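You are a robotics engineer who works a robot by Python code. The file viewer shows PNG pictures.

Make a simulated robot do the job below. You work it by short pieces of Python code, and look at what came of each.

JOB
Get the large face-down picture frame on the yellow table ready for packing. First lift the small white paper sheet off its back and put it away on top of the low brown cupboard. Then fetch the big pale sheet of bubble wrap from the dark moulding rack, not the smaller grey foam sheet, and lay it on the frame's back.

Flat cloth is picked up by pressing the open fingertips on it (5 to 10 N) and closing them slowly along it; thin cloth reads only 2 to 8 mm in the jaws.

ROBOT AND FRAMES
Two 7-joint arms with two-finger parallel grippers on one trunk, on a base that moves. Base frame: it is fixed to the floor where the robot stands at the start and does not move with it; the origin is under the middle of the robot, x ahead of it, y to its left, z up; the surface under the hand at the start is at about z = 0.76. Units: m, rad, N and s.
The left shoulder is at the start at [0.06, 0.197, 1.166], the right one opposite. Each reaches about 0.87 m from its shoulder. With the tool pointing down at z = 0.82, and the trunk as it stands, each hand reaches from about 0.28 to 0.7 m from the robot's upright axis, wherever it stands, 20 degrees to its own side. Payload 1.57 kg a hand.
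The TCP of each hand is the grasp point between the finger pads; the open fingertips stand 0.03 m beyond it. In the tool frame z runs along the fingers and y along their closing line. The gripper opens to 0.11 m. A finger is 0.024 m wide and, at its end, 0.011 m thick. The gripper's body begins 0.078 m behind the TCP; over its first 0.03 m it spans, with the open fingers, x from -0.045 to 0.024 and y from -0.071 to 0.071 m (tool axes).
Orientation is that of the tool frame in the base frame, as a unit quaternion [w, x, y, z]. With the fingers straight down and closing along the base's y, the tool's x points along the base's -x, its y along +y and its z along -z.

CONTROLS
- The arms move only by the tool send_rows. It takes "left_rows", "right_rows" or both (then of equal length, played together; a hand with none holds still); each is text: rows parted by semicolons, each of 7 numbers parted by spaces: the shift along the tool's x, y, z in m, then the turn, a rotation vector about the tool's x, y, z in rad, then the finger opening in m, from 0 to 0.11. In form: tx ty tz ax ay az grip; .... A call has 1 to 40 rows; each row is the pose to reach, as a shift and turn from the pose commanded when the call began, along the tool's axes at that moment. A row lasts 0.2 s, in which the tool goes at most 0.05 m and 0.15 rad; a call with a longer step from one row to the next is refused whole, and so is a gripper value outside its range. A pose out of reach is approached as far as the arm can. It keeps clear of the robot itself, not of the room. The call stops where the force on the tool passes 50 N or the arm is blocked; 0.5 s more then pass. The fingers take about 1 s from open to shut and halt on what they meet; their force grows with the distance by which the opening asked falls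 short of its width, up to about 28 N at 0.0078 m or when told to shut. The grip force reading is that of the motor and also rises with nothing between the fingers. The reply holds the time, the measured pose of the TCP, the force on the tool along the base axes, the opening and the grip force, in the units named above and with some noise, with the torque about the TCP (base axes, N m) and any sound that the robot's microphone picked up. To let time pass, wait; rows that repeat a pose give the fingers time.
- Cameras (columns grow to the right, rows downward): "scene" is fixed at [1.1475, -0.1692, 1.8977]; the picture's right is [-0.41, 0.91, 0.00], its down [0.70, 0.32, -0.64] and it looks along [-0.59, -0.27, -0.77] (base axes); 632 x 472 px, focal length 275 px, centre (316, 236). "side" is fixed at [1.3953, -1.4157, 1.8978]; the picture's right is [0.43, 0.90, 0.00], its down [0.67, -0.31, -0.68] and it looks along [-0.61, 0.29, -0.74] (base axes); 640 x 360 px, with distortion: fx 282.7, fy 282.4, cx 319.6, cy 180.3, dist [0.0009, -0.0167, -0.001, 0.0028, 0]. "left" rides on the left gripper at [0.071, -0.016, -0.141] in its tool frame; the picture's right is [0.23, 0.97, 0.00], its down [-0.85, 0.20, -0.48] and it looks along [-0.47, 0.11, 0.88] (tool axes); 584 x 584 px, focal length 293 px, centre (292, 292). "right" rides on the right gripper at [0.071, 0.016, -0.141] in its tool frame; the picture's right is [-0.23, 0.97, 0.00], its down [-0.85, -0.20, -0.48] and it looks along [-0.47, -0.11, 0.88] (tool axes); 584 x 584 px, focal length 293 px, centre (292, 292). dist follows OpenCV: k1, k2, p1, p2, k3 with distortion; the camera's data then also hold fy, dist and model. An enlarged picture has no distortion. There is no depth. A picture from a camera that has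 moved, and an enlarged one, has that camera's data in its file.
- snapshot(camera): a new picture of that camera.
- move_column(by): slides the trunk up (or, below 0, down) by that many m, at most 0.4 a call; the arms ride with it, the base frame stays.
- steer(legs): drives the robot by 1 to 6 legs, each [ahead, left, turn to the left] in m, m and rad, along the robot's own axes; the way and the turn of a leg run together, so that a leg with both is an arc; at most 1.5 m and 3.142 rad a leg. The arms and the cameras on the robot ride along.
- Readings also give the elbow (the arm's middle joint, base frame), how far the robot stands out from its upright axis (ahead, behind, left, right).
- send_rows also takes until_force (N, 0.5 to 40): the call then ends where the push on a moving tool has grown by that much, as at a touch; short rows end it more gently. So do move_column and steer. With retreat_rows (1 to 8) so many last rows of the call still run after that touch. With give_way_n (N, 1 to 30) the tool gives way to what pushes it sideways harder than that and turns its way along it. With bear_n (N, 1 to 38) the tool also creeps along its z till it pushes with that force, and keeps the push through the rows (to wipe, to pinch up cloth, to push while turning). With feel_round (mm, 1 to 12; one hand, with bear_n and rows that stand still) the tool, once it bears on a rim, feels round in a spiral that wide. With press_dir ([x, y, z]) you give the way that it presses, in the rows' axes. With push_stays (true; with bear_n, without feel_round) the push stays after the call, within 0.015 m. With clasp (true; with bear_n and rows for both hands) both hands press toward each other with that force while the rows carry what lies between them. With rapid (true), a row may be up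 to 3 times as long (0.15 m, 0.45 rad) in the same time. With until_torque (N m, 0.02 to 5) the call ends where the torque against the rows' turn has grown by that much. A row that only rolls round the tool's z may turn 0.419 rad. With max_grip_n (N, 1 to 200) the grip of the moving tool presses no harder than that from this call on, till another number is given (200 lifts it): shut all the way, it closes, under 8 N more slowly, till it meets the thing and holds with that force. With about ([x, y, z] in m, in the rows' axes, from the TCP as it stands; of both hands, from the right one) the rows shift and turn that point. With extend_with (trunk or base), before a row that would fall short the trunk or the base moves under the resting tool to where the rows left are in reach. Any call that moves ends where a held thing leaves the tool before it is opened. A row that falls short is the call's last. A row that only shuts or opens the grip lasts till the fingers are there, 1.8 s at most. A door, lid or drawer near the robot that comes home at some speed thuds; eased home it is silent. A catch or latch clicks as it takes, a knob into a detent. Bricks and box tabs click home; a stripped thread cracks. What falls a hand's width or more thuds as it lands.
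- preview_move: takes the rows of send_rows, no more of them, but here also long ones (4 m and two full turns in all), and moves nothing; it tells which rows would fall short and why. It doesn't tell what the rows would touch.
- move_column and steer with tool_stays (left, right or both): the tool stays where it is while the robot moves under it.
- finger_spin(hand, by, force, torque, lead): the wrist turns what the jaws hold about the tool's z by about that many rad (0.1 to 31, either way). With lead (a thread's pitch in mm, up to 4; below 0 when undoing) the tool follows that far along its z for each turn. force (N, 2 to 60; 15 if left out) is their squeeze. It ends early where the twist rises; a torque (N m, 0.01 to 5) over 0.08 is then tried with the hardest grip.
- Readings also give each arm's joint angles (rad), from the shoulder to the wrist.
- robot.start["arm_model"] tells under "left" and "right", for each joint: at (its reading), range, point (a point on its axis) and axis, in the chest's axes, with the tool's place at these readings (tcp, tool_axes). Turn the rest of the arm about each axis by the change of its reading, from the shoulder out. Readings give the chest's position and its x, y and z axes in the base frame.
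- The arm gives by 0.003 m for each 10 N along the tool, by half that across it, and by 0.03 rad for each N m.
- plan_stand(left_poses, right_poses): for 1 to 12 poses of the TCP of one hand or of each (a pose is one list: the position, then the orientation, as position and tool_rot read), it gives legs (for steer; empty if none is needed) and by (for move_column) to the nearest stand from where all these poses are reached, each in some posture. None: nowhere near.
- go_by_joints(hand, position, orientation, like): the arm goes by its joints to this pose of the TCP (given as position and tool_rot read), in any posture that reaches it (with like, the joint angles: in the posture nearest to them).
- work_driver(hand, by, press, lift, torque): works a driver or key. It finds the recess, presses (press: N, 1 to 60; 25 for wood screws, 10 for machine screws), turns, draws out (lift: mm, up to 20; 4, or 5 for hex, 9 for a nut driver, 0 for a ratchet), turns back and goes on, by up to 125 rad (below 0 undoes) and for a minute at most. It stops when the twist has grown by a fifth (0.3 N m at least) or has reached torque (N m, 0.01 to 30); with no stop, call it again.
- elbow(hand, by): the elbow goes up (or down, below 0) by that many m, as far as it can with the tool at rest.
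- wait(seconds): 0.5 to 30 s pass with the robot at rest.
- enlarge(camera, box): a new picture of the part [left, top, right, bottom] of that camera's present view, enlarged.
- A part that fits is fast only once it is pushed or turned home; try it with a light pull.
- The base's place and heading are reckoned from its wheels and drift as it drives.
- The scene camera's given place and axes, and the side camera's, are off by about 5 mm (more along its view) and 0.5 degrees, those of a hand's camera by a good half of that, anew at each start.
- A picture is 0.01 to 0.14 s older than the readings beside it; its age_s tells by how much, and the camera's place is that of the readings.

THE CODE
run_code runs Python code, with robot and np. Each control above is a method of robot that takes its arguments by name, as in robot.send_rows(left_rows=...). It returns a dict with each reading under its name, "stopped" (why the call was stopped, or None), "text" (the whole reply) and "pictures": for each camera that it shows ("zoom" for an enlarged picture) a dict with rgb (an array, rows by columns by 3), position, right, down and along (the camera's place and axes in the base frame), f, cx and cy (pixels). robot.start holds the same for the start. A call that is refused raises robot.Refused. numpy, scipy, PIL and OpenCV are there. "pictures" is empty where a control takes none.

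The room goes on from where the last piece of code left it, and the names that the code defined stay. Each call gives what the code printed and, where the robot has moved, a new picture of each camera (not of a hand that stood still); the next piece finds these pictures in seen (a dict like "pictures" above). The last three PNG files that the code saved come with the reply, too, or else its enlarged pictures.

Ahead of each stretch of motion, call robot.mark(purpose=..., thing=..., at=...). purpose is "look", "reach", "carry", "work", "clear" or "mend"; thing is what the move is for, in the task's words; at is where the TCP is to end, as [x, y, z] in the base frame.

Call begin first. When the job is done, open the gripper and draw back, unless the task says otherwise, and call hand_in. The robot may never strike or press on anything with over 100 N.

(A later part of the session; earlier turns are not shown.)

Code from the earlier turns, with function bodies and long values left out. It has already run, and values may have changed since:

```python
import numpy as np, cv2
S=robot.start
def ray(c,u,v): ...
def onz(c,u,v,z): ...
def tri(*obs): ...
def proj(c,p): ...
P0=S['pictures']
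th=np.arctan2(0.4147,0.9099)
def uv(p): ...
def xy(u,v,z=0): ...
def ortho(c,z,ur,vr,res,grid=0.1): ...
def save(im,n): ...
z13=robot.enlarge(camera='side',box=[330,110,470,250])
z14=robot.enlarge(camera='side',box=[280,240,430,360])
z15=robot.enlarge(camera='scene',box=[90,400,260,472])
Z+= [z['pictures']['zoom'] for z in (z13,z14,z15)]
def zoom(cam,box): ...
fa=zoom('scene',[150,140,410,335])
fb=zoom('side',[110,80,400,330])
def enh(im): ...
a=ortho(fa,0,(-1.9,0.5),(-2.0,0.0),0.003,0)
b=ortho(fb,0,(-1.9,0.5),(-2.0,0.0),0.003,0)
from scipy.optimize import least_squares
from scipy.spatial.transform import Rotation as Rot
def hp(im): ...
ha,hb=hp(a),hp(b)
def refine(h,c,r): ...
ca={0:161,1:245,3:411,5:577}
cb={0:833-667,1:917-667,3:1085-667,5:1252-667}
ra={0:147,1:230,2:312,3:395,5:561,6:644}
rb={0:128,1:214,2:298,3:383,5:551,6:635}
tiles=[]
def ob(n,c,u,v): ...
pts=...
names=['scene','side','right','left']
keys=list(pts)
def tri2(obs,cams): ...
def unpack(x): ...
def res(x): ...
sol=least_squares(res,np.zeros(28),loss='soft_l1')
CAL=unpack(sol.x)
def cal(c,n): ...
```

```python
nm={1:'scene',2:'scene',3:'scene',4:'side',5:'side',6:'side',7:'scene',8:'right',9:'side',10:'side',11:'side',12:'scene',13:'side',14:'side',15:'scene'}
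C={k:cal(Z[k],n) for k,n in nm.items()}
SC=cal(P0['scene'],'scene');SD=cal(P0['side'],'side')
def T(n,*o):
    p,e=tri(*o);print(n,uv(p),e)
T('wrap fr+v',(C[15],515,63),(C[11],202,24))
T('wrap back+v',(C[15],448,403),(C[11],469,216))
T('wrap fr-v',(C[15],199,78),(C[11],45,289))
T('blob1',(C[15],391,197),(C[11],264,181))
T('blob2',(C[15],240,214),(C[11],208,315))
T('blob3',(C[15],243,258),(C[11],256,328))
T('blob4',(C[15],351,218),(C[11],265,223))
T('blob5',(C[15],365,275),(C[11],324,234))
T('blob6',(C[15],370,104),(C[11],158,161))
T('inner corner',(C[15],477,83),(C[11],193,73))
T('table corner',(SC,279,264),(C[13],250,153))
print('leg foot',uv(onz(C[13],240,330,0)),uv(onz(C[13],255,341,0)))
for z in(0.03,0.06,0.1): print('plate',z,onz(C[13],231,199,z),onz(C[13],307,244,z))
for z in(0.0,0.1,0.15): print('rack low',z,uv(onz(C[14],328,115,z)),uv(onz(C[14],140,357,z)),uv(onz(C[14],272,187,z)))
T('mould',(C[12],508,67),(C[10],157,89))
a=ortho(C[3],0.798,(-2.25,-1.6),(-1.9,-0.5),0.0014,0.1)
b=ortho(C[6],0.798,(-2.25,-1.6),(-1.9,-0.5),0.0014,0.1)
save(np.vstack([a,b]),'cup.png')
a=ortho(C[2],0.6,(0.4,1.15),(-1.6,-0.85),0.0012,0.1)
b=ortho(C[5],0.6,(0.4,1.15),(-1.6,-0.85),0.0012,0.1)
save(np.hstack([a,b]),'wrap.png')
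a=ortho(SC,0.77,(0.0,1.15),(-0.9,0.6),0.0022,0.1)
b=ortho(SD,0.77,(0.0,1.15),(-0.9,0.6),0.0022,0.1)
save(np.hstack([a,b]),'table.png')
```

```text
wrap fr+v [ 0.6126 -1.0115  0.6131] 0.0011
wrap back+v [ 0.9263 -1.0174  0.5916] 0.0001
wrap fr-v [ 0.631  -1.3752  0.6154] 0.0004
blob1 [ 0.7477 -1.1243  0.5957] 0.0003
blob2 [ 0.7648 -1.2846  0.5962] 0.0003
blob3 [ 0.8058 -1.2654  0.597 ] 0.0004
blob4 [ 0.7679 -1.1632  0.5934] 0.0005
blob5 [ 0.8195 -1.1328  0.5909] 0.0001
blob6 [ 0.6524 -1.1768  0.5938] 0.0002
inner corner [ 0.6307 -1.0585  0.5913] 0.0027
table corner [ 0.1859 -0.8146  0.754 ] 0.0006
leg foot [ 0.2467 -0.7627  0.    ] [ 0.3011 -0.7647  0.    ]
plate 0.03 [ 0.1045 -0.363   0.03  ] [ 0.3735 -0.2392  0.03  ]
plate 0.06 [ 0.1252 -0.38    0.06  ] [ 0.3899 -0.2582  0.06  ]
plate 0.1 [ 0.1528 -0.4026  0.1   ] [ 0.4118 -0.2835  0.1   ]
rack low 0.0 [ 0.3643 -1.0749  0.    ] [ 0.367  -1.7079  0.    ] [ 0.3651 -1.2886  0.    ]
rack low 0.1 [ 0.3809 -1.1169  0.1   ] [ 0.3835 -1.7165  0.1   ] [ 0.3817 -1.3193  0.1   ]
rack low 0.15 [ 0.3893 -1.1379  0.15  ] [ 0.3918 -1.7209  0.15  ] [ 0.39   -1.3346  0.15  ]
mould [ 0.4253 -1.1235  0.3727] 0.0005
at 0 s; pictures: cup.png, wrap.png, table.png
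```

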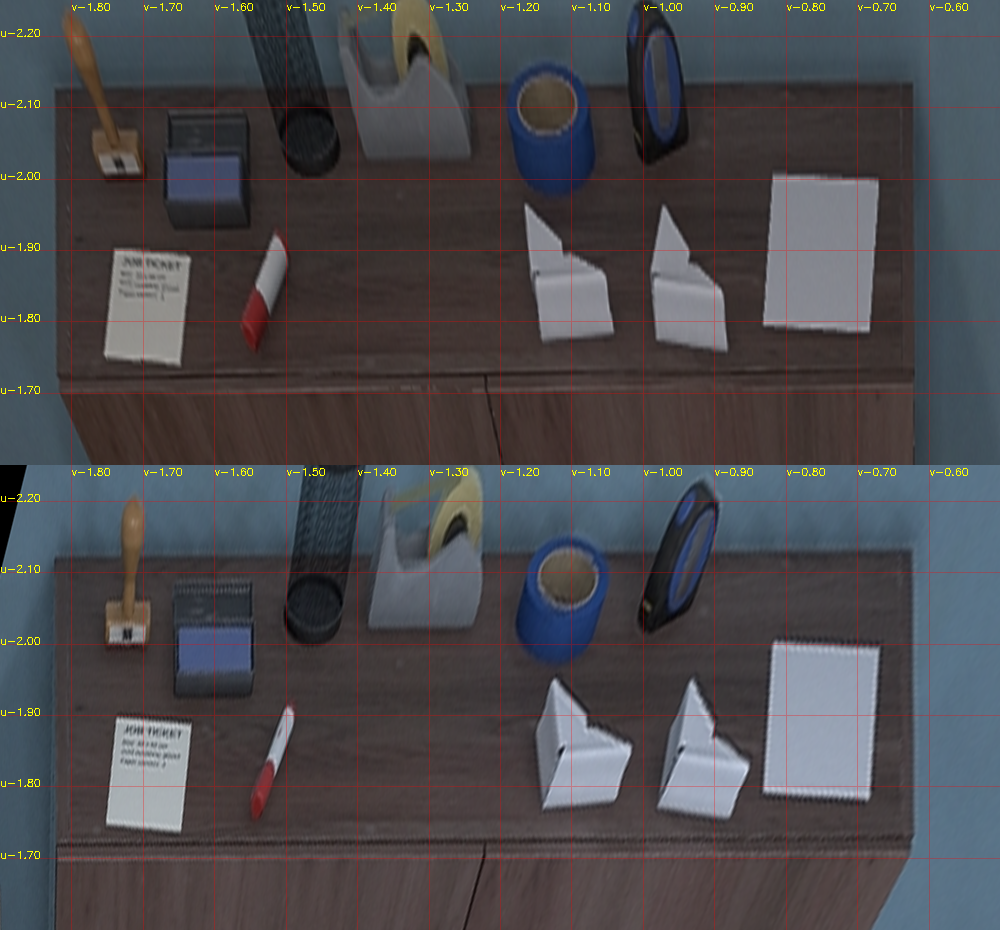

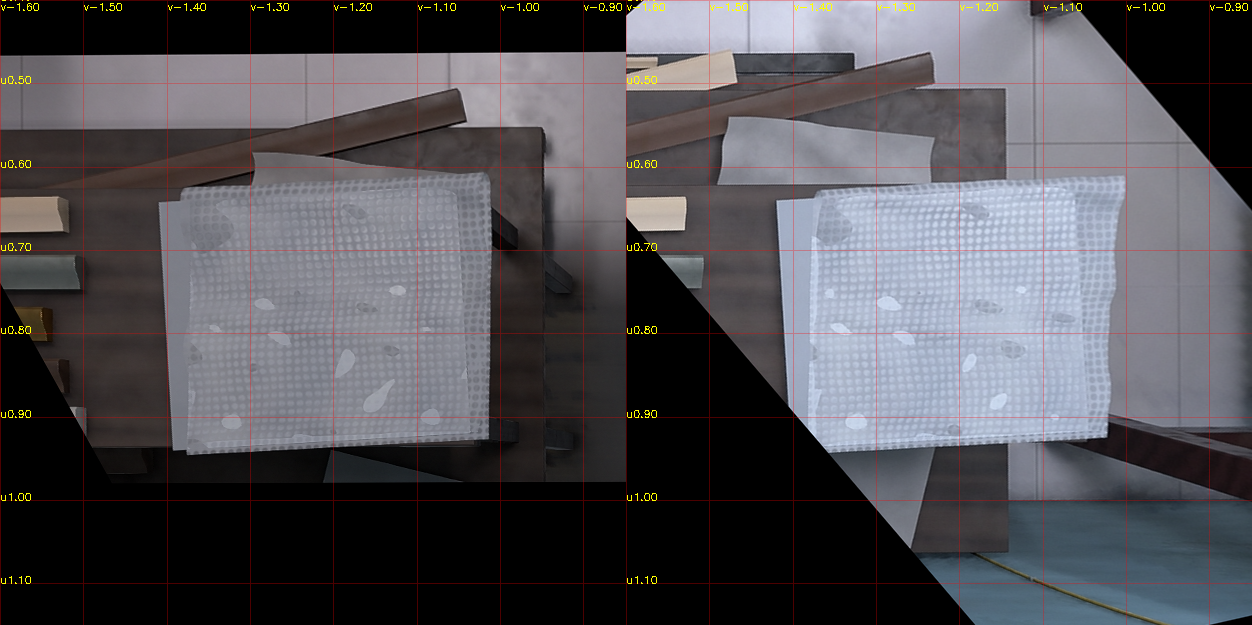

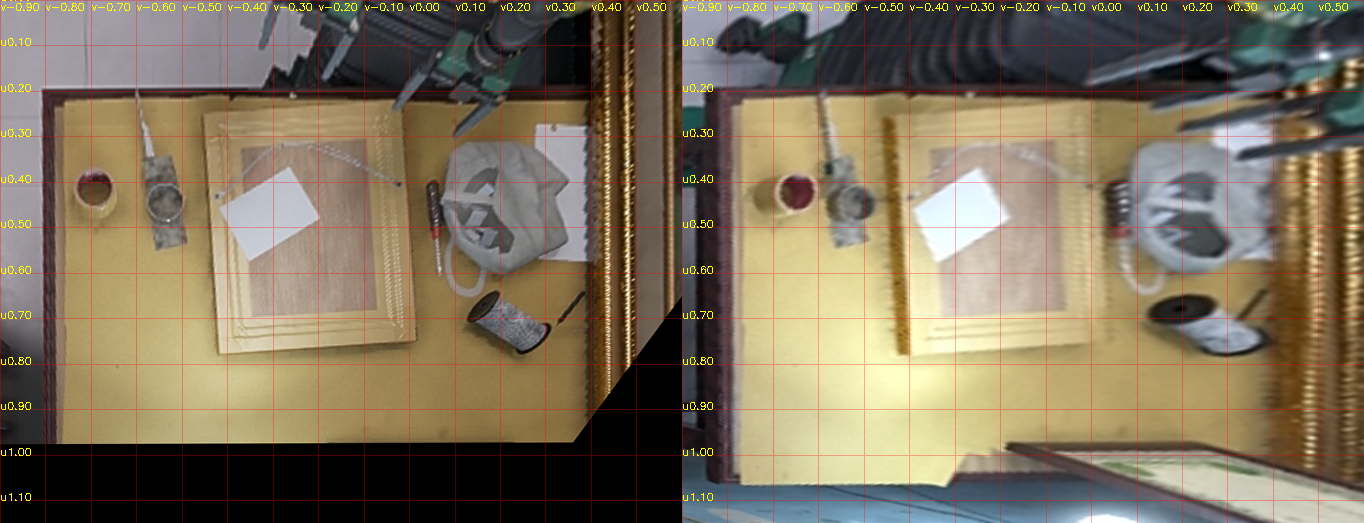

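```python
from scipy.spatial.transform import Slerp
last=dict(S)
def q2R(q): return Rot.from_quat([q[1],q[2],q[3],q[0]])
def R2q(R): q=R.as_quat();return [q[3],q[0],q[1],q[2]]
RD=Rot.from_matrix(np.diag([-1.,1,-1]))
def down(yaw,pitch=0): return Rot.from_rotvec([0,0,yaw])*Rot.from_rotvec([0,-pitch,0])*RD
def pose(h): return np.array(last[h+'_position']),q2R(last[h+'_tool_rot'])
def upd(r,show=True):
    last.update({k:v for k,v in r.items() if k!='pictures'})
    if show: print(r['text'])
    return r
def torows(h,path,base=None):
    p0,R0=base or pose(h);out=[]
    for p,R,g in path:
        out.append(' '.join('%.5f'%x for x in list(R0.inv().apply(np.array(p)-p0))+list((R0.inv()*R).as_rotvec())+[g]))
    return '; '.join(out)
def bez(P,t):
    P=[np.array(p,float) for p in P]
    while len(P)>1: P=[(1-t)*a+t*b for a,b in zip(P[:-1],P[1:])]
    return P[0]
def curve(h,ctrl,R1,g0,g1,n=None,step=0.035,astep=0.11,base=None):
    p0,R0=base or pose(h);P=[p0]+list(ctrl);R1=R0 if R1 is None else R1
    ts=np.linspace(0,1,200);pp=np.array([bez(P,t) for t in ts]);s=np.r_[0,np.cumsum(np.linalg.norm(np.diff(pp,axis=0),axis=1))]
    ang=(R0.inv()*R1).magnitude()
    if n is None: n=int(np.ceil(max(s[-1]/step,ang/astep)*1.3))+1
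    sl=Slerp([0,1],Rot.concatenate([R0,R1]));out=[]
    for i in range(1,n+1):
        x=i/n;e=0.4*x+0.6*(3*x*x-2*x**3);e=min(e,1)
        t=np.interp(e*s[-1],s,ts) if s[-1]>1e-6 else e
        out.append((bez(P,t),sl(e),g0+(g1-g0)*e))
    return out
pc=np.mean([tri2(pts[k],CAL) for k in('pA','pB','pC','pD')],0);print(pc)
yawP=np.arctan2(-0.565,0.825)
tgt=np.array([pc[0],pc[1],0.835])
path=curve('right',[[pc[0],pc[1],0.98],tgt],down(yawP),0.11,0.08)
rows=torows('right',path)
print(robot.preview_move(right_rows=rows)['text'])
robot.mark(purpose='reach',thing='small white paper sheet',at=[float(pc[0]),float(pc[1]),0.811])
r=upd(robot.send_rows(right_rows=rows))
```

```text
[ 0.5624 -0.0842  0.7832]
every row is in reach
t: 3.0
left_position: [0.3702, 0.0942, 0.9714]
left_tool_rot: [-0.002, 0.001, 1.0, 0.001]
left_force: [0.7, 0.0, -0.5]
left_moment: [-0.01, -0.02, -0.02]
left_width: 0.1098
left_grip_force: 0.1
left_joint angles: [-0.347, 0.29, -0.026, 2.264, 0.012, 0.588, 0.311]
left_elbow: [0.1751, 0.1533, 1.4535]
right_position: [0.5615, -0.0848, 0.8348]
right_tool_rot: [0.002, 0.299, 0.954, 0.0]
right_force: [0.3, -0.2, 0.3]
right_moment: [0.01, 0.0, 0.01]
right_width: 0.081
right_grip_force: 0.1
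right_joint angles: [-0.305, 1.04, -0.129, 1.41, 0.173, 0.696, 0.712]
right_elbow: [0.3347, -0.1128, 1.2915]
right joints allow a turn about the tool's z of: [1.222, -4.363]
trunk travel left (down, up): [-0.661, 0.329]
robot x, y, heading: [0.0007, 0.0009, 0.0]
stands out: [0.613, 0.317, 0.293, 0.294]
chest position: [0.002, 0.0, 1.166]
chest axes: [[1.0, 0.0, -0.0021], [0.0, 1.0, -0.0003], [0.0021, 0.0003, 1.0]]
at 3 s; pictures: scene, right, side
```

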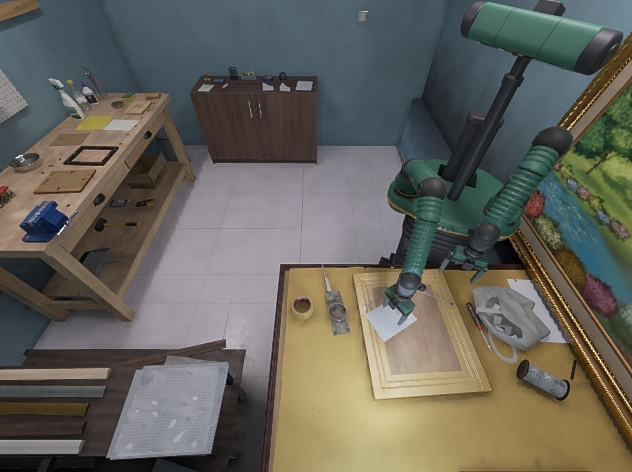

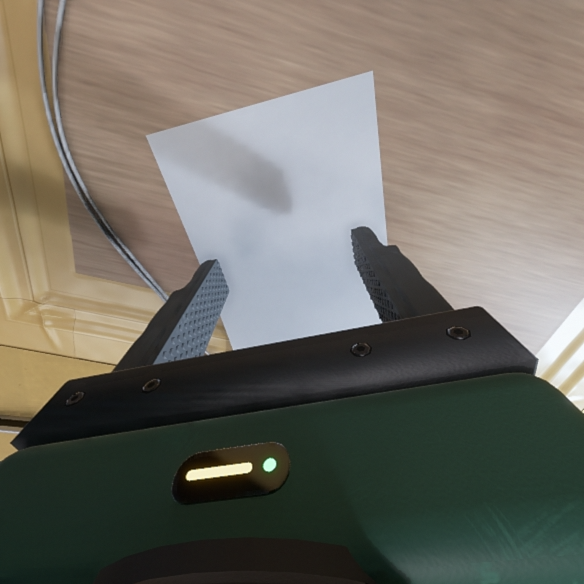

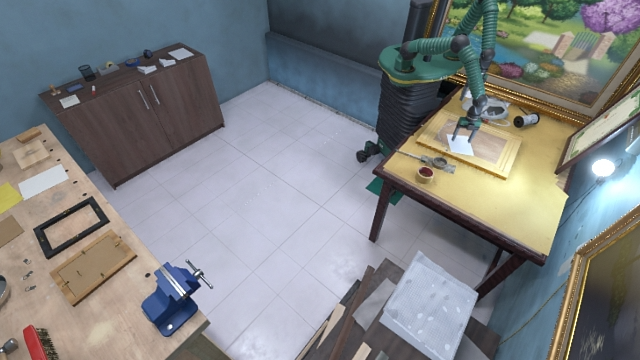

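```python
c=seen['right'];print(onz(c,146,135,0.781),onz(c,372.5,70.5,0.781))
print(tri((c,146,135),(Z[8],268,151),(P0['left'],123,241.5)))
rows='; '.join('0 0 %.4f 0 0 0 0.08'%z for z in [0.005,0.01,0.015,0.019,0.021,0.023,0.025,0.027,0.029,0.031,0.033])
r=upd(robot.send_rows(right_rows=rows,until_force=3))
```

```text
[ 0.4501 -0.0899  0.781 ] [0.5245 0.0185 0.781 ]
(array([ 0.4513, -0.0889,  0.7822]), 0.0013)
t: 5.0
left_position: [0.3703, 0.0941, 0.9711]
left_tool_rot: [-0.002, 0.001, 1.0, 0.001]
left_force: [-0.3, 0.5, -0.8]
left_moment: [-0.03, 0.0, 0.02]
left_width: 0.1098
left_grip_force: 0.0
left_joint angles: [-0.347, 0.29, -0.026, 2.264, 0.014, 0.586, 0.311]
left_elbow: [0.1751, 0.1533, 1.4535]
right_position: [0.563, -0.0826, 0.8139]
right_tool_rot: [0.001, 0.298, 0.955, 0.0]
right_force: [-0.3, 0.1, 0.4]
right_moment: [0.01, 0.0, 0.03]
right_width: 0.0779
right_grip_force: 0.1
right_joint angles: [-0.305, 1.094, -0.126, 1.379, 0.176, 0.675, 0.714]
right_elbow: [0.3384, -0.1135, 1.2774]
right joints allow a turn about the tool's z of: [1.222, -4.363]
trunk travel left (down, up): [-0.661, 0.329]
robot x, y, heading: [0.0007, 0.0009, 0.0]
stands out: [0.614, 0.317, 0.293, 0.294]
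chest position: [0.0021, 0.0, 1.166]
chest axes: [[1.0, 0.0, -0.0023], [0.0, 1.0, -0.0003], [0.0023, 0.0003, 1.0]]
stopped in row 7 (right hand): the force on the tool changed by as much as was asked; the commanded pose now lies on the row's line, as far along as the tool got
at 5 s; pictures: scene, right, side
```

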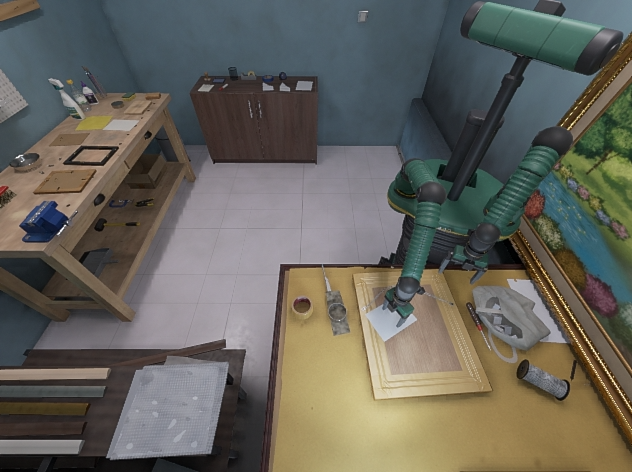

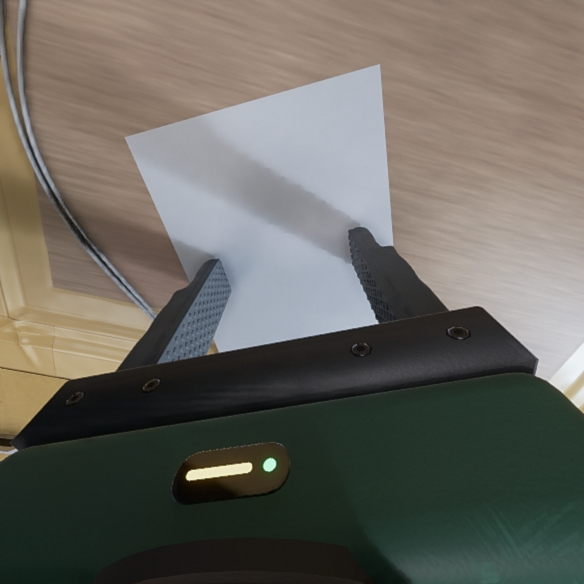

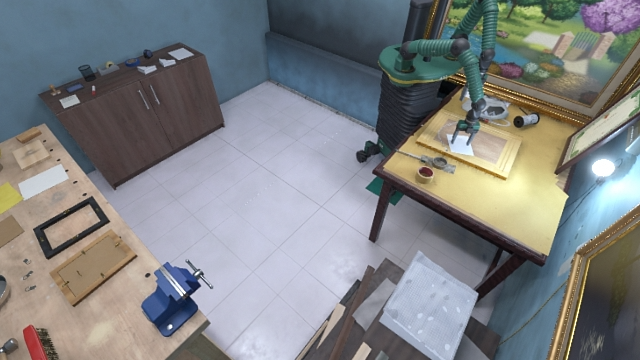

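```python
gs=[0.08]*4+list(np.linspace(0.075,0,16))+[0]
rows='; '.join('0 0 0 0 0 0 %.4f'%g for g in gs)
r=upd(robot.send_rows(right_rows=rows,bear_n=7))
za=zoom('scene',[355,280,435,350]);zb=zoom('side',[425,115,500,165])
```

```text
t: 15.8
left_position: [0.3699, 0.0943, 0.9712]
left_tool_rot: [-0.002, 0.001, 1.0, 0.001]
left_force: [0.6, -0.5, -0.3]
left_mean force: [0.0, -0.1, -0.04]
left_moment: [-0.03, -0.04, -0.04]
left_width: 0.1098
left_grip_force: 0.0
left_joint angles: [-0.347, 0.291, -0.026, 2.264, 0.014, 0.588, 0.311]
left_elbow: [0.1751, 0.1533, 1.4535]
right_position: [0.5635, -0.083, 0.8138]
right_tool_rot: [0.002, 0.297, 0.955, 0.001]
right_force: [0.9, 0.3, 5.1]
right_mean force: [-0.24, 0.0, 6.91]
right_moment: [0.06, -0.02, 0.01]
right_width: 0.0019
right_grip_force: 28.4
right_joint angles: [-0.304, 1.1, -0.124, 1.372, 0.176, 0.677, 0.712]
right_elbow: [0.3413, -0.116, 1.2772]
right joints allow a turn about the tool's z of: [1.222, -4.363]
trunk travel left (down, up): [-0.661, 0.329]
robot x, y, heading: [0.0007, 0.0009, 0.0]
stands out: [0.614, 0.317, 0.293, 0.294]
chest position: [0.0015, -0.0, 1.166]
chest axes: [[1.0, 0.0, -0.0016], [0.0, 1.0, -0.0005], [0.0016, 0.0005, 1.0]]
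at 16 s; pictures: scene, right, side, 025_zoom.png, 026_zoom.png
```

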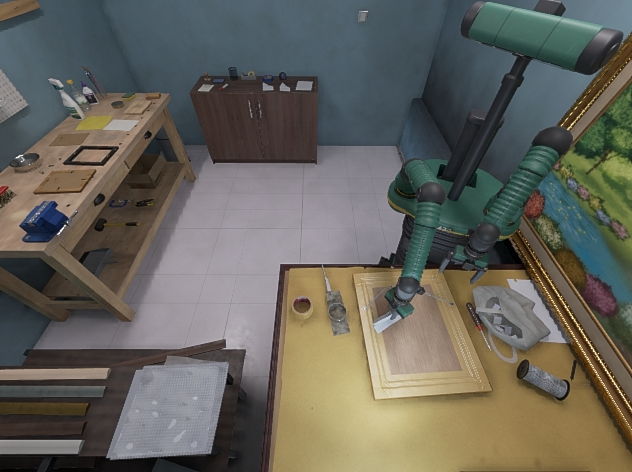

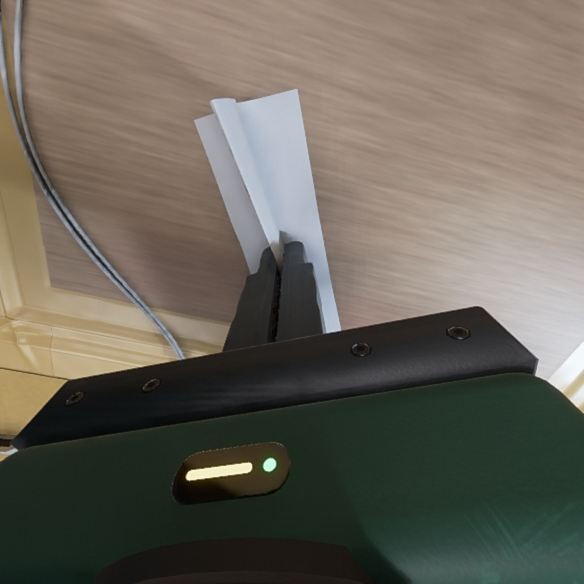

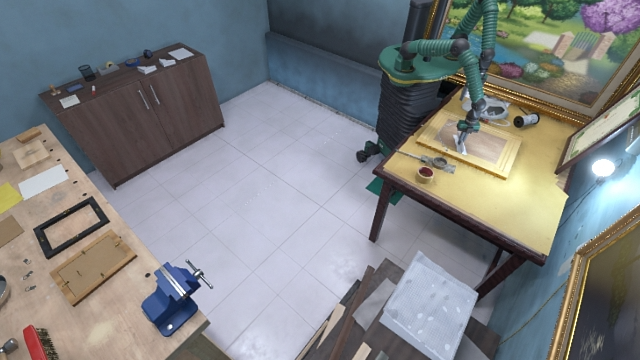

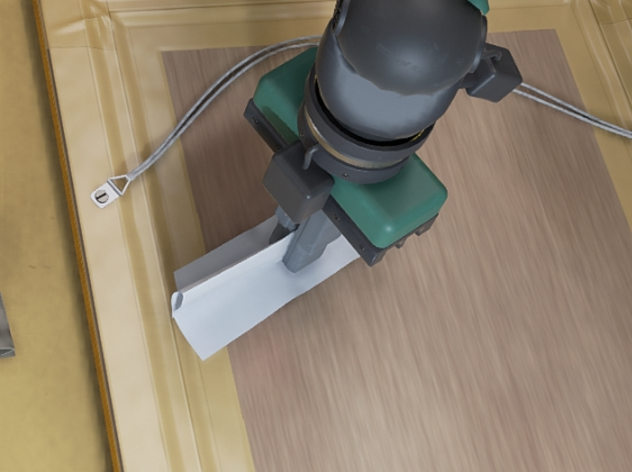

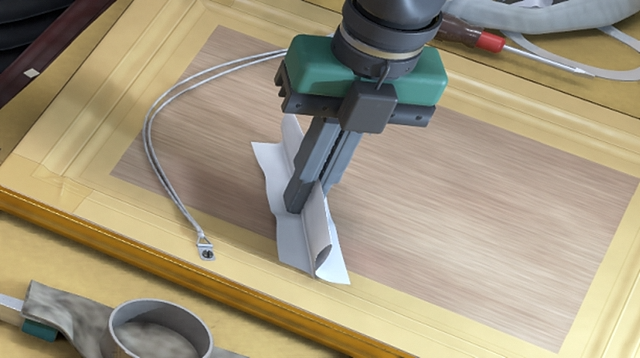

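```python
placeP=xy(-1.865,-1.33,0.832)
robot.mark(purpose='carry',thing='small white paper sheet',at=[float(x) for x in placeP])
path=curve('right',[[0.563,-0.083,0.92],[0.55,-0.13,0.97]],down(0),0,0,n=10)
r=upd(robot.send_rows(right_rows=torows('right',path)))
za=zoom('scene',[345,255,455,355]);zb=zoom('side',[415,85,525,165])
T('vise',(SC,75,215),(SD,211,286))
T('bench corner',(SC,42,250),(SD,209,321))
```

```text
t: 18.9
left_position: [0.3702, 0.0938, 0.9712]
left_tool_rot: [-0.002, 0.001, 1.0, 0.001]
left_force: [0.4, -0.5, 0.1]
left_moment: [0.0, -0.04, 0.01]
left_width: 0.1098
left_grip_force: 0.0
left_joint angles: [-0.347, 0.29, -0.026, 2.264, 0.014, 0.588, 0.311]
left_elbow: [0.1751, 0.1533, 1.4535]
right_position: [0.5484, -0.1314, 0.9683]
right_tool_rot: [-0.001, 0.0, 1.0, 0.0]
right_force: [-0.7, 0.1, -0.2]
right_moment: [0.02, -0.01, -0.02]
right_width: 0.0019
right_grip_force: 28.0
right_joint angles: [-0.138, 0.702, -0.005, 1.548, 0.007, 0.89, 0.129]
right_elbow: [0.2837, -0.1674, 1.3817]
right joints allow a turn about the tool's z of: [2.443, -3.84]
trunk travel left (down, up): [-0.661, 0.329]
robot x, y, heading: [0.0007, 0.0009, 0.0]
stands out: [0.595, 0.317, 0.293, 0.294]
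chest position: [0.0013, -0.0003, 1.1654]
chest axes: [[1.0, 0.0, -0.0021], [0.0, 1.0, 0.0], [0.0021, 0.0, 1.0]]
vise [ 0.0889 -1.801   0.9234] 0.0528
bench corner [ 0.212  -1.8891  0.8807] 0.0059
at 19 s; pictures: scene, right, side, 029_zoom.png, 030_zoom.png
```

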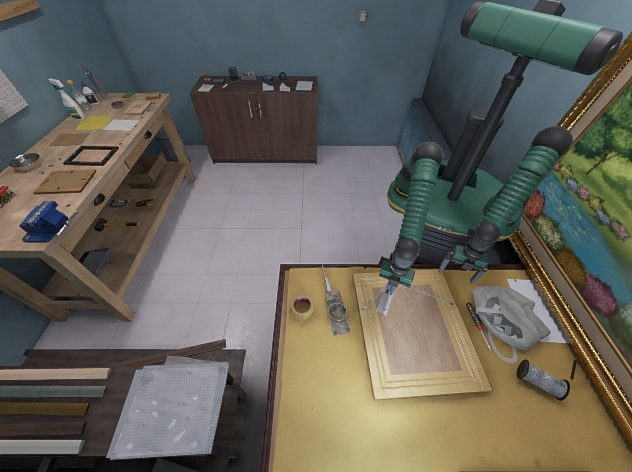

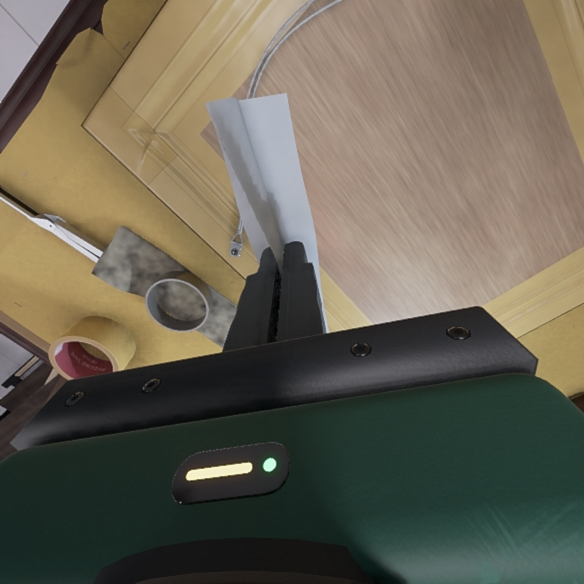

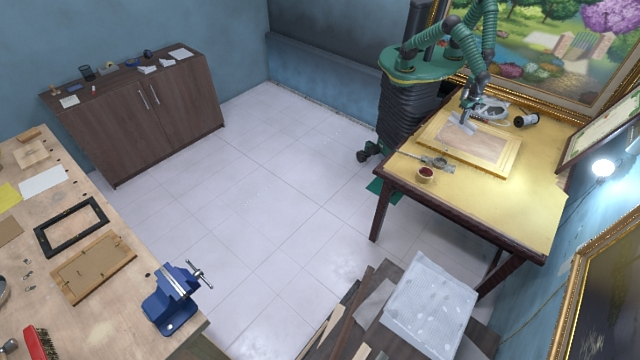

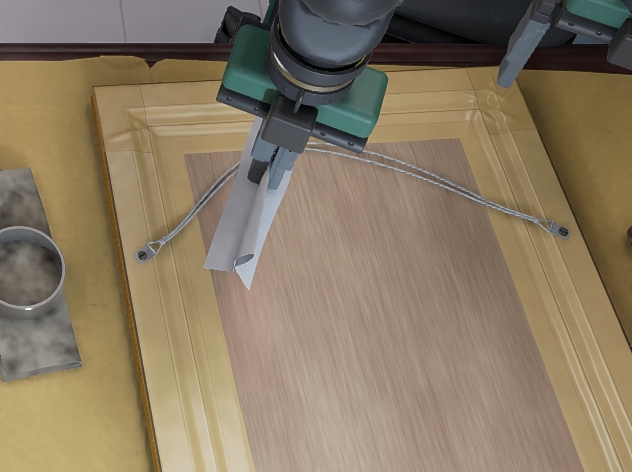

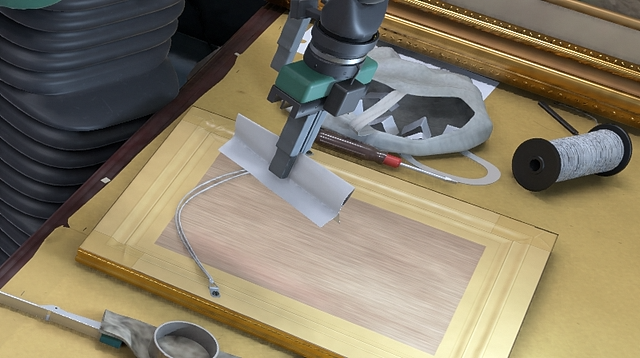

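```python
def base_uv():
    x,y,h=last['robot x, y, heading'];p=uv(np.array([x,y,0]));return np.array([p[0],p[1],h-th])
def leg(a,b):
    d=np.array(b[:2])-a[:2];w=b[2]-a[2];m=a[2]+w/2
    k=1 if abs(w)<1e-6 else (w/2)/np.sin(w/2)
    return [float(k*(np.cos(m)*d[0]+np.sin(m)*d[1])),float(k*(-np.sin(m)*d[0]+np.cos(m)*d[1])),float(w)]
def legs_to(*ws):
    a=base_uv();out=[]
    for w in ws:
        w=np.array(w,float);w[2]=a[2]+(w[2]-a[2]+np.pi)%(2*np.pi)-np.pi;out.append(leg(a,w));a=w
    return out
def simlegs(L,n=6):
    a=base_uv();out=[a]
    for l in L:
        for i in range(n):
            w=l[2]/n;m=a[2]+w/2;k=1 if abs(w)<1e-6 else np.sin(w/2)/(w/2)
            a=a+np.array([k*(np.cos(m)*l[0]-np.sin(m)*l[1])/n,k*(np.sin(m)*l[0]+np.cos(m)*l[1])/n,w]);out.append(a)
    return out
def b2r(a,p): return np.array([a[0]+np.cos(a[2])*p[0]-np.sin(a[2])*p[1],a[1]+np.sin(a[2])*p[0]+np.cos(a[2])*p[1]])
D=np.radians
L=legs_to((-0.68,-0.42,D(-68)),(-1.29,-1.44,D(-180)));print(L)
for a in simlegs(L): print(a.round(2),[b2r(a,p).round(2).tolist() for p in [(0.32,0.29),(0.32,-0.29),(-0.32,0.29),(0.64,-0.13),(0.42,0.17)]])
r=upd(robot.steer(legs=L))
```

```text
[[-0.17122278532231378, -0.8018594640787071, -0.7591866654068334], [1.399077063207319, 0.07623469859664112, -1.9547687622336487]]
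[ 0.    0.   -0.43] [[0.41, 0.13], [0.17, -0.4], [-0.17, 0.4], [0.53, -0.38], [0.45, -0.02]]
[-0.09 -0.1  -0.55] [[0.34, -0.03], [0.03, -0.52], [-0.21, 0.31], [0.39, -0.55], [0.36, -0.18]]
[-0.19 -0.2  -0.68] [[0.24, -0.17], [-0.12, -0.62], [-0.25, 0.23], [0.23, -0.7], [0.25, -0.33]]
[-0.3  -0.28 -0.81] [[0.13, -0.31], [-0.29, -0.71], [-0.31, 0.16], [0.05, -0.83], [0.11, -0.46]]
[-0.42 -0.34 -0.93] [[0.0, -0.42], [-0.46, -0.77], [-0.38, 0.09], [-0.14, -0.93], [-0.03, -0.58]]
[-0.55 -0.39 -1.06] [[-0.14, -0.53], [-0.64, -0.81], [-0.45, 0.03], [-0.35, -1.01], [-0.19, -0.67]]
[-0.68 -0.42 -1.19] [[-0.29, -0.61], [-0.83, -0.83], [-0.53, -0.01], [-0.56, -1.06], [-0.37, -0.75]]
[-0.62 -0.64 -1.51] [[-0.31, -0.95], [-0.89, -0.98], [-0.35, -0.31], [-0.71, -1.29], [-0.42, -1.05]]
[-0.63 -0.88 -1.84] [[-0.43, -1.26], [-0.99, -1.11], [-0.26, -0.64], [-0.92, -1.46], [-0.58, -1.33]]
[-0.71 -1.09 -2.16] [[-0.65, -1.52], [-1.13, -1.2], [-0.29, -0.99], [-1.18, -1.55], [-0.81, -1.54]]
[-0.86 -1.27 -2.49] [[-0.94, -1.69], [-1.29, -1.23], [-0.43, -1.31], [-1.45, -1.55], [-1.09, -1.66]]
[-1.06 -1.39 -2.82] [[-1.27, -1.77], [-1.46, -1.22], [-0.67, -1.56], [-1.71, -1.47], [-1.41, -1.69]]
[-1.29 -1.44 -3.14] [[-1.61, -1.73], [-1.61, -1.15], [-0.97, -1.73], [-1.93, -1.31], [-1.71, -1.61]]
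t: 29.7
left_position: [-0.8245, -2.0901, 0.9706]
left_tool_rot: [0.0, 0.971, 0.241, 0.002]
left_force: [0.0, -0.3, -0.9]
left_moment: [0.0, -0.04, 0.02]
left_width: 0.1098
left_grip_force: 0.1
left_joint angles: [-0.347, 0.288, -0.026, 2.265, 0.012, 0.586, 0.312]
left_elbow: [-0.6233, -2.0526, 1.4538]
right_position: [-1.0888, -1.9738, 0.9668]
right_tool_rot: [-0.002, 0.97, 0.242, 0.002]
right_force: [-0.1, -0.1, 0.3]
right_moment: [-0.01, 0.0, 0.01]
right_width: 0.0019
right_grip_force: 28.2
right_joint angles: [-0.141, 0.705, -0.007, 1.543, 0.003, 0.897, 0.131]
right_elbow: [-0.8735, -1.8232, 1.3804]
trunk travel left (down, up): [-0.661, 0.329]
robot x, y, heading: [-0.5428, -1.8334, -2.656]
stands out: [0.598, 0.313, 0.3, 0.308]
chest position: [-0.5451, -1.835, 1.1663]
chest axes: [[-0.8842, -0.467, -0.0032], [0.467, -0.8842, 0.0004], [-0.003, -0.0011, 1.0]]
cut short: leg 2
at 30 s; pictures: scene, right, left, side
```

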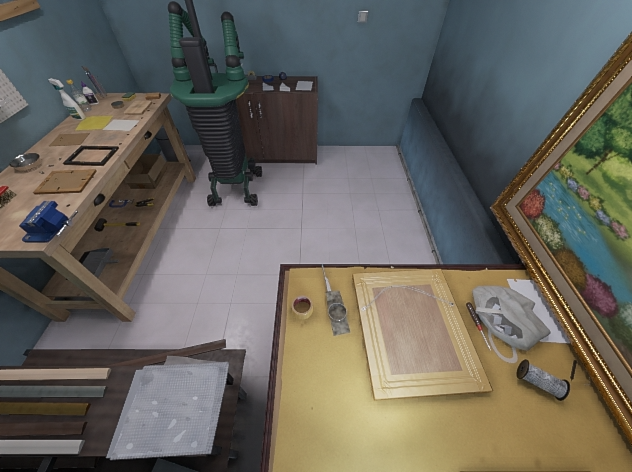

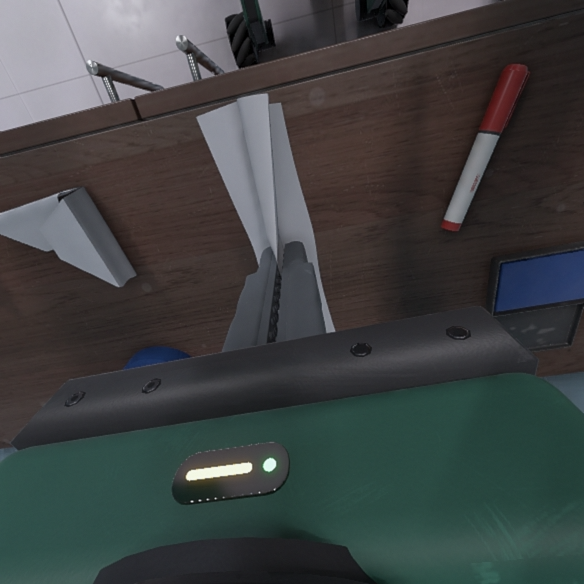

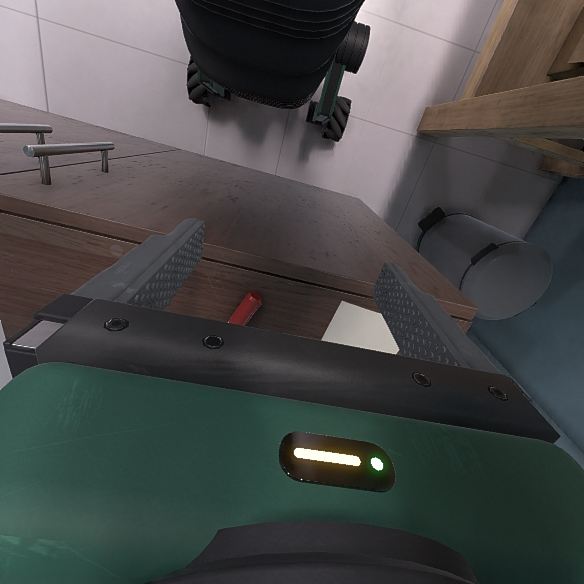

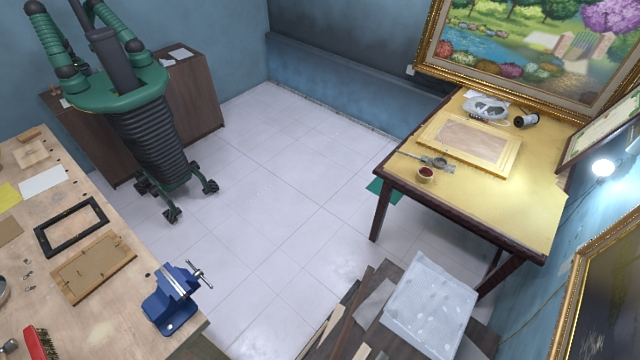

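```python
print(r['stopped'],base_uv(),uv(np.array(last['right_position'])))
c=seen['right']
for n,p in dict(pen_back=(451,228),pen_front=(517,68),doorgap=(133,99),edge1=(0,131),edge2=(525,0),corner_prot=(121,287),cp2=(82,188)).items():
    print(n,uv(onz(c,*p,0.806 if 'pen' in n else 0.798)))
a=ortho(c,0.798,(-2.15,-1.6),(-1.8,-0.95),0.0012,0.1)
b=ortho(C[6],0.798,(-2.15,-1.6),(-1.8,-0.95),0.0012,0.1)
save(np.hstack([a,b]),'cup.png')
```

```text
None [-1.2543 -1.4432 -3.0836] [-1.8093 -1.3445  0.9668]
pen_back [-1.8535 -1.5056  0.806 ]
pen_front [-1.7238 -1.548   0.806 ]
doorgap [-1.689  -1.2208  0.798 ]
edge1 [-1.6917 -1.0877  0.798 ]
edge2 [-1.6796 -1.5511  0.798 ]
corner_prot [-1.8644 -1.1269  0.798 ]
cp2 [-1.7516 -1.1378  0.798 ]
at 30 s; pictures: cup.png
```

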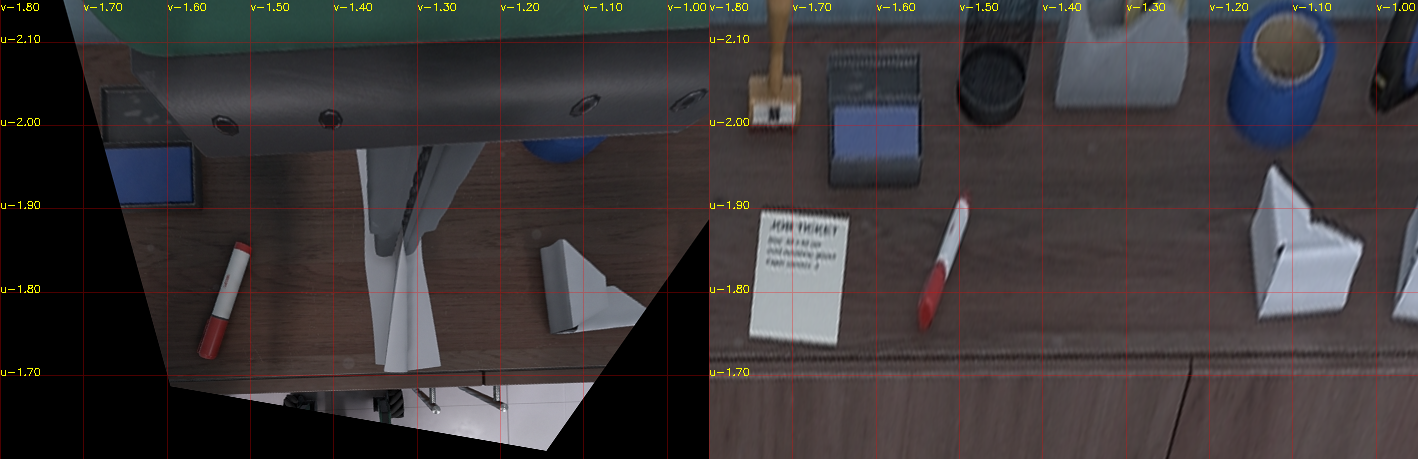

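```python
pp=xy(-1.84,-1.33,0.848)
robot.mark(purpose='carry',thing='small white paper sheet',at=[float(pp[0]),float(pp[1]),0.832])
path=curve('right',[pp+[0,0,0.08],pp],down(th+D(-178.5)),0,0,n=8)
r=upd(robot.send_rows(right_rows=torows('right',path)),False);print(r['stopped'],r['right_position'],r['right_force'])
save(r['pictures']['right']['rgb'],'a.png')
rows='; '.join('0 0 %.4f 0 0 0 0'%z for z in [0.004,0.008,0.011,0.013,0.015,0.017,0.019,0.021,0.023,0.025,0.027,0.029])
r=upd(robot.send_rows(right_rows=rows,until_force=3))
```

```text
None [-1.1231, -1.974, 0.8493] [-0.2, 0.4, 0.2]
Traceback (most recent call last):
  File "code17", line 6, in <module>
    save(r['pictures']['right']['rgb'],'a.png')
         ~~~~~~~~~~~~~^^^^^^^^^
KeyError: 'right'
at 32 s; pictures: scene, right, side
```

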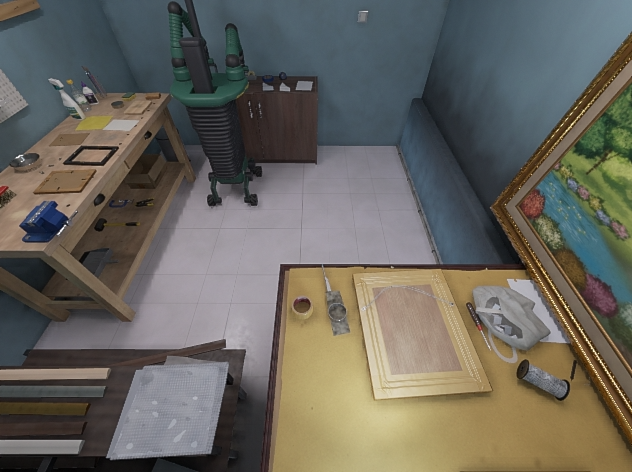

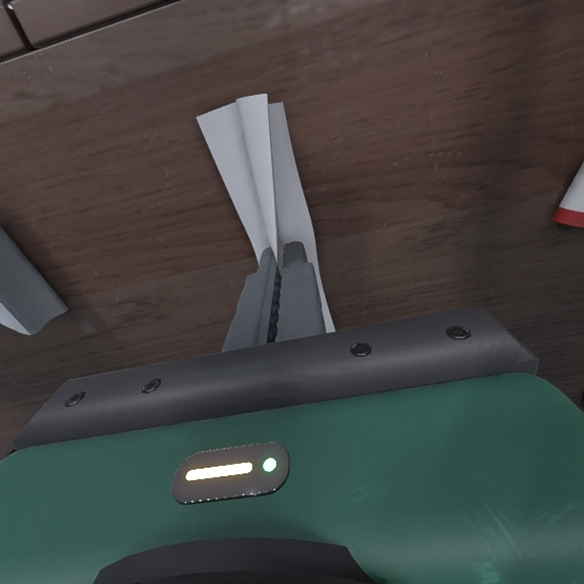

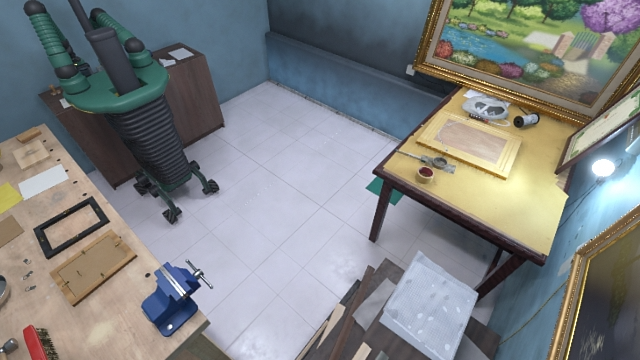

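```python
rows='; '.join('0 0 %.4f 0 0 0 0'%z for z in [0.004,0.008,0.011,0.013,0.015,0.017,0.019,0.021,0.023,0.025,0.027,0.029])
r=upd(robot.send_rows(right_rows=rows,until_force=3))
```

```text
t: 33.9
left_position: [-0.8232, -2.0906, 0.9722]
left_tool_rot: [0.0, 0.97, 0.242, 0.001]
left_force: [0.1, 0.2, 0.5]
left_moment: [0.0, -0.01, -0.01]
left_width: 0.1098
left_grip_force: 0.0
left_joint angles: [-0.347, 0.29, -0.026, 2.265, 0.012, 0.586, 0.311]
left_elbow: [-0.6233, -2.0526, 1.4538]
right_position: [-1.1229, -1.9739, 0.8317]
right_tool_rot: [-0.001, 0.974, 0.225, -0.003]
right_force: [0.0, 0.3, 1.2]
right_moment: [-0.02, 0.01, 0.03]
right_width: 0.0019
right_grip_force: 28.3
right_joint angles: [-0.108, 1.059, -0.014, 1.368, 0.014, 0.707, 0.122]
right_elbow: [-0.9261, -1.8479, 1.2873]
right joints allow a turn about the tool's z of: [2.967, -3.665]
trunk travel left (down, up): [-0.661, 0.329]
robot x, y, heading: [-0.5425, -1.8333, -2.654]
stands out: [0.624, 0.313, 0.3, 0.308]
chest position: [-0.5441, -1.8348, 1.1656]
chest axes: [[-0.8841, -0.4674, -0.0024], [0.4674, -0.8841, 0.0001], [-0.0022, -0.001, 1.0]]
stopped in row 9 (right hand): the force on the tool changed by as much as was asked; the commanded pose now lies on the row's line, as far along as the tool got
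at 34 s; pictures: scene, right, side
```

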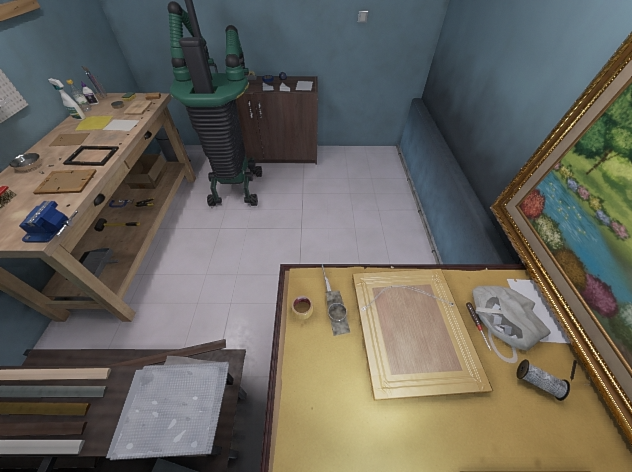

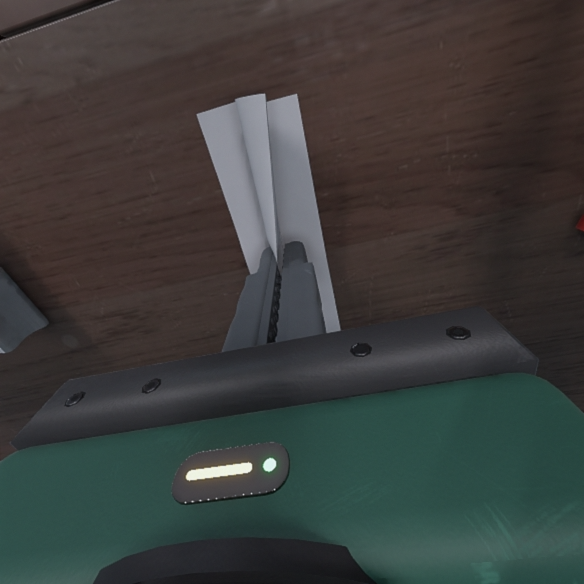

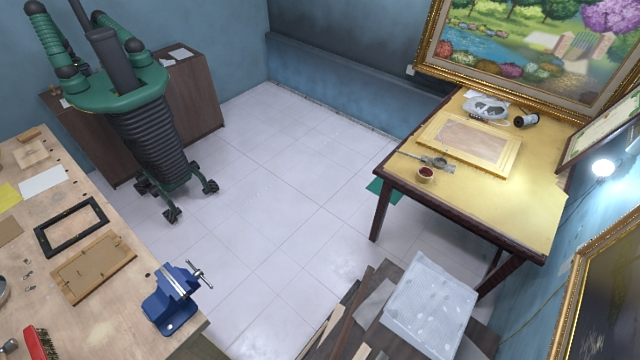

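```python
p,_=pose('right')
robot.mark(purpose='clear',thing='small white paper sheet',at=[float(p[0]),float(p[1]),0.97])
rows='; '.join('0 0 0 0 0 0 %.4f'%g for g in [0.013,0.026,0.039,0.052,0.065,0.077])
r=upd(robot.send_rows(right_rows=rows),False);print(r['t'],r['stopped'],r['right_position'],r['right_force'],r['right_width'])
```

```text
35.9 None [-1.123, -1.9738, 0.8314] [0.0, 0.2, 0.9] 0.0765
at 36 s; pictures: scene, right, side
```

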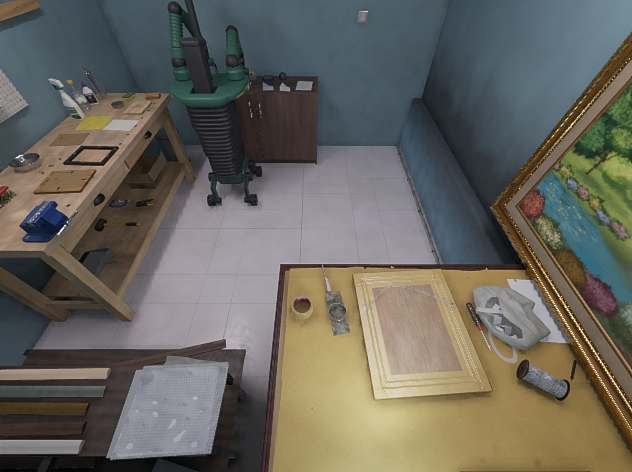

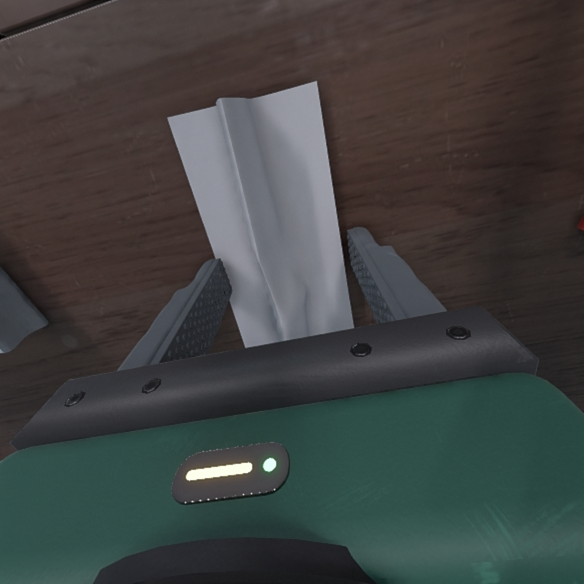

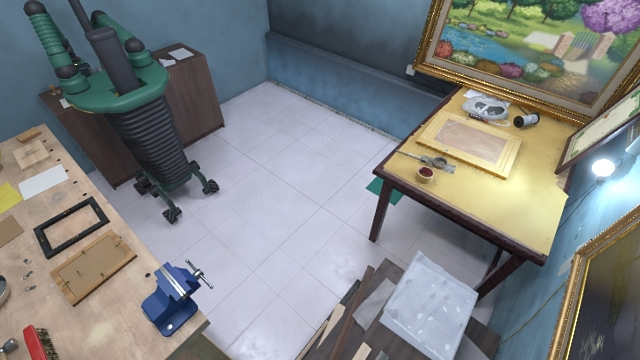

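```python
def rb(x,y,z):
    X,Y,H=last['robot x, y, heading'];return np.array([X+np.cos(H)*x-np.sin(H)*y,Y+np.sin(H)*x+np.cos(H)*y,z])
p,R=pose('right')
t=rb(0.55,-0.14,0.97)
robot.mark(purpose='clear',thing='small white paper sheet',at=[float(x) for x in t])
path=curve('right',[p+[0,0,0.1],t],None,0.077,0.08,n=7)
r=upd(robot.send_rows(right_rows=torows('right',path)),False);print(r['t'],r['stopped'],r['right_position'],r['right_force'],r['right_width'])
c=robot.snapshot(camera='right')['pictures']['right']
save(ortho(c,0.8,(-2.05,-1.6),(-1.6,-1.05),0.001,0.05),'cup.png')
zb=zoom('side',[110,140,240,235])
```

```text
37.8 None [-1.0941, -1.9674, 0.9724] [1.1, 0.5, 0.4] 0.0798
at 38 s; pictures: scene, right, side, cup.png
```

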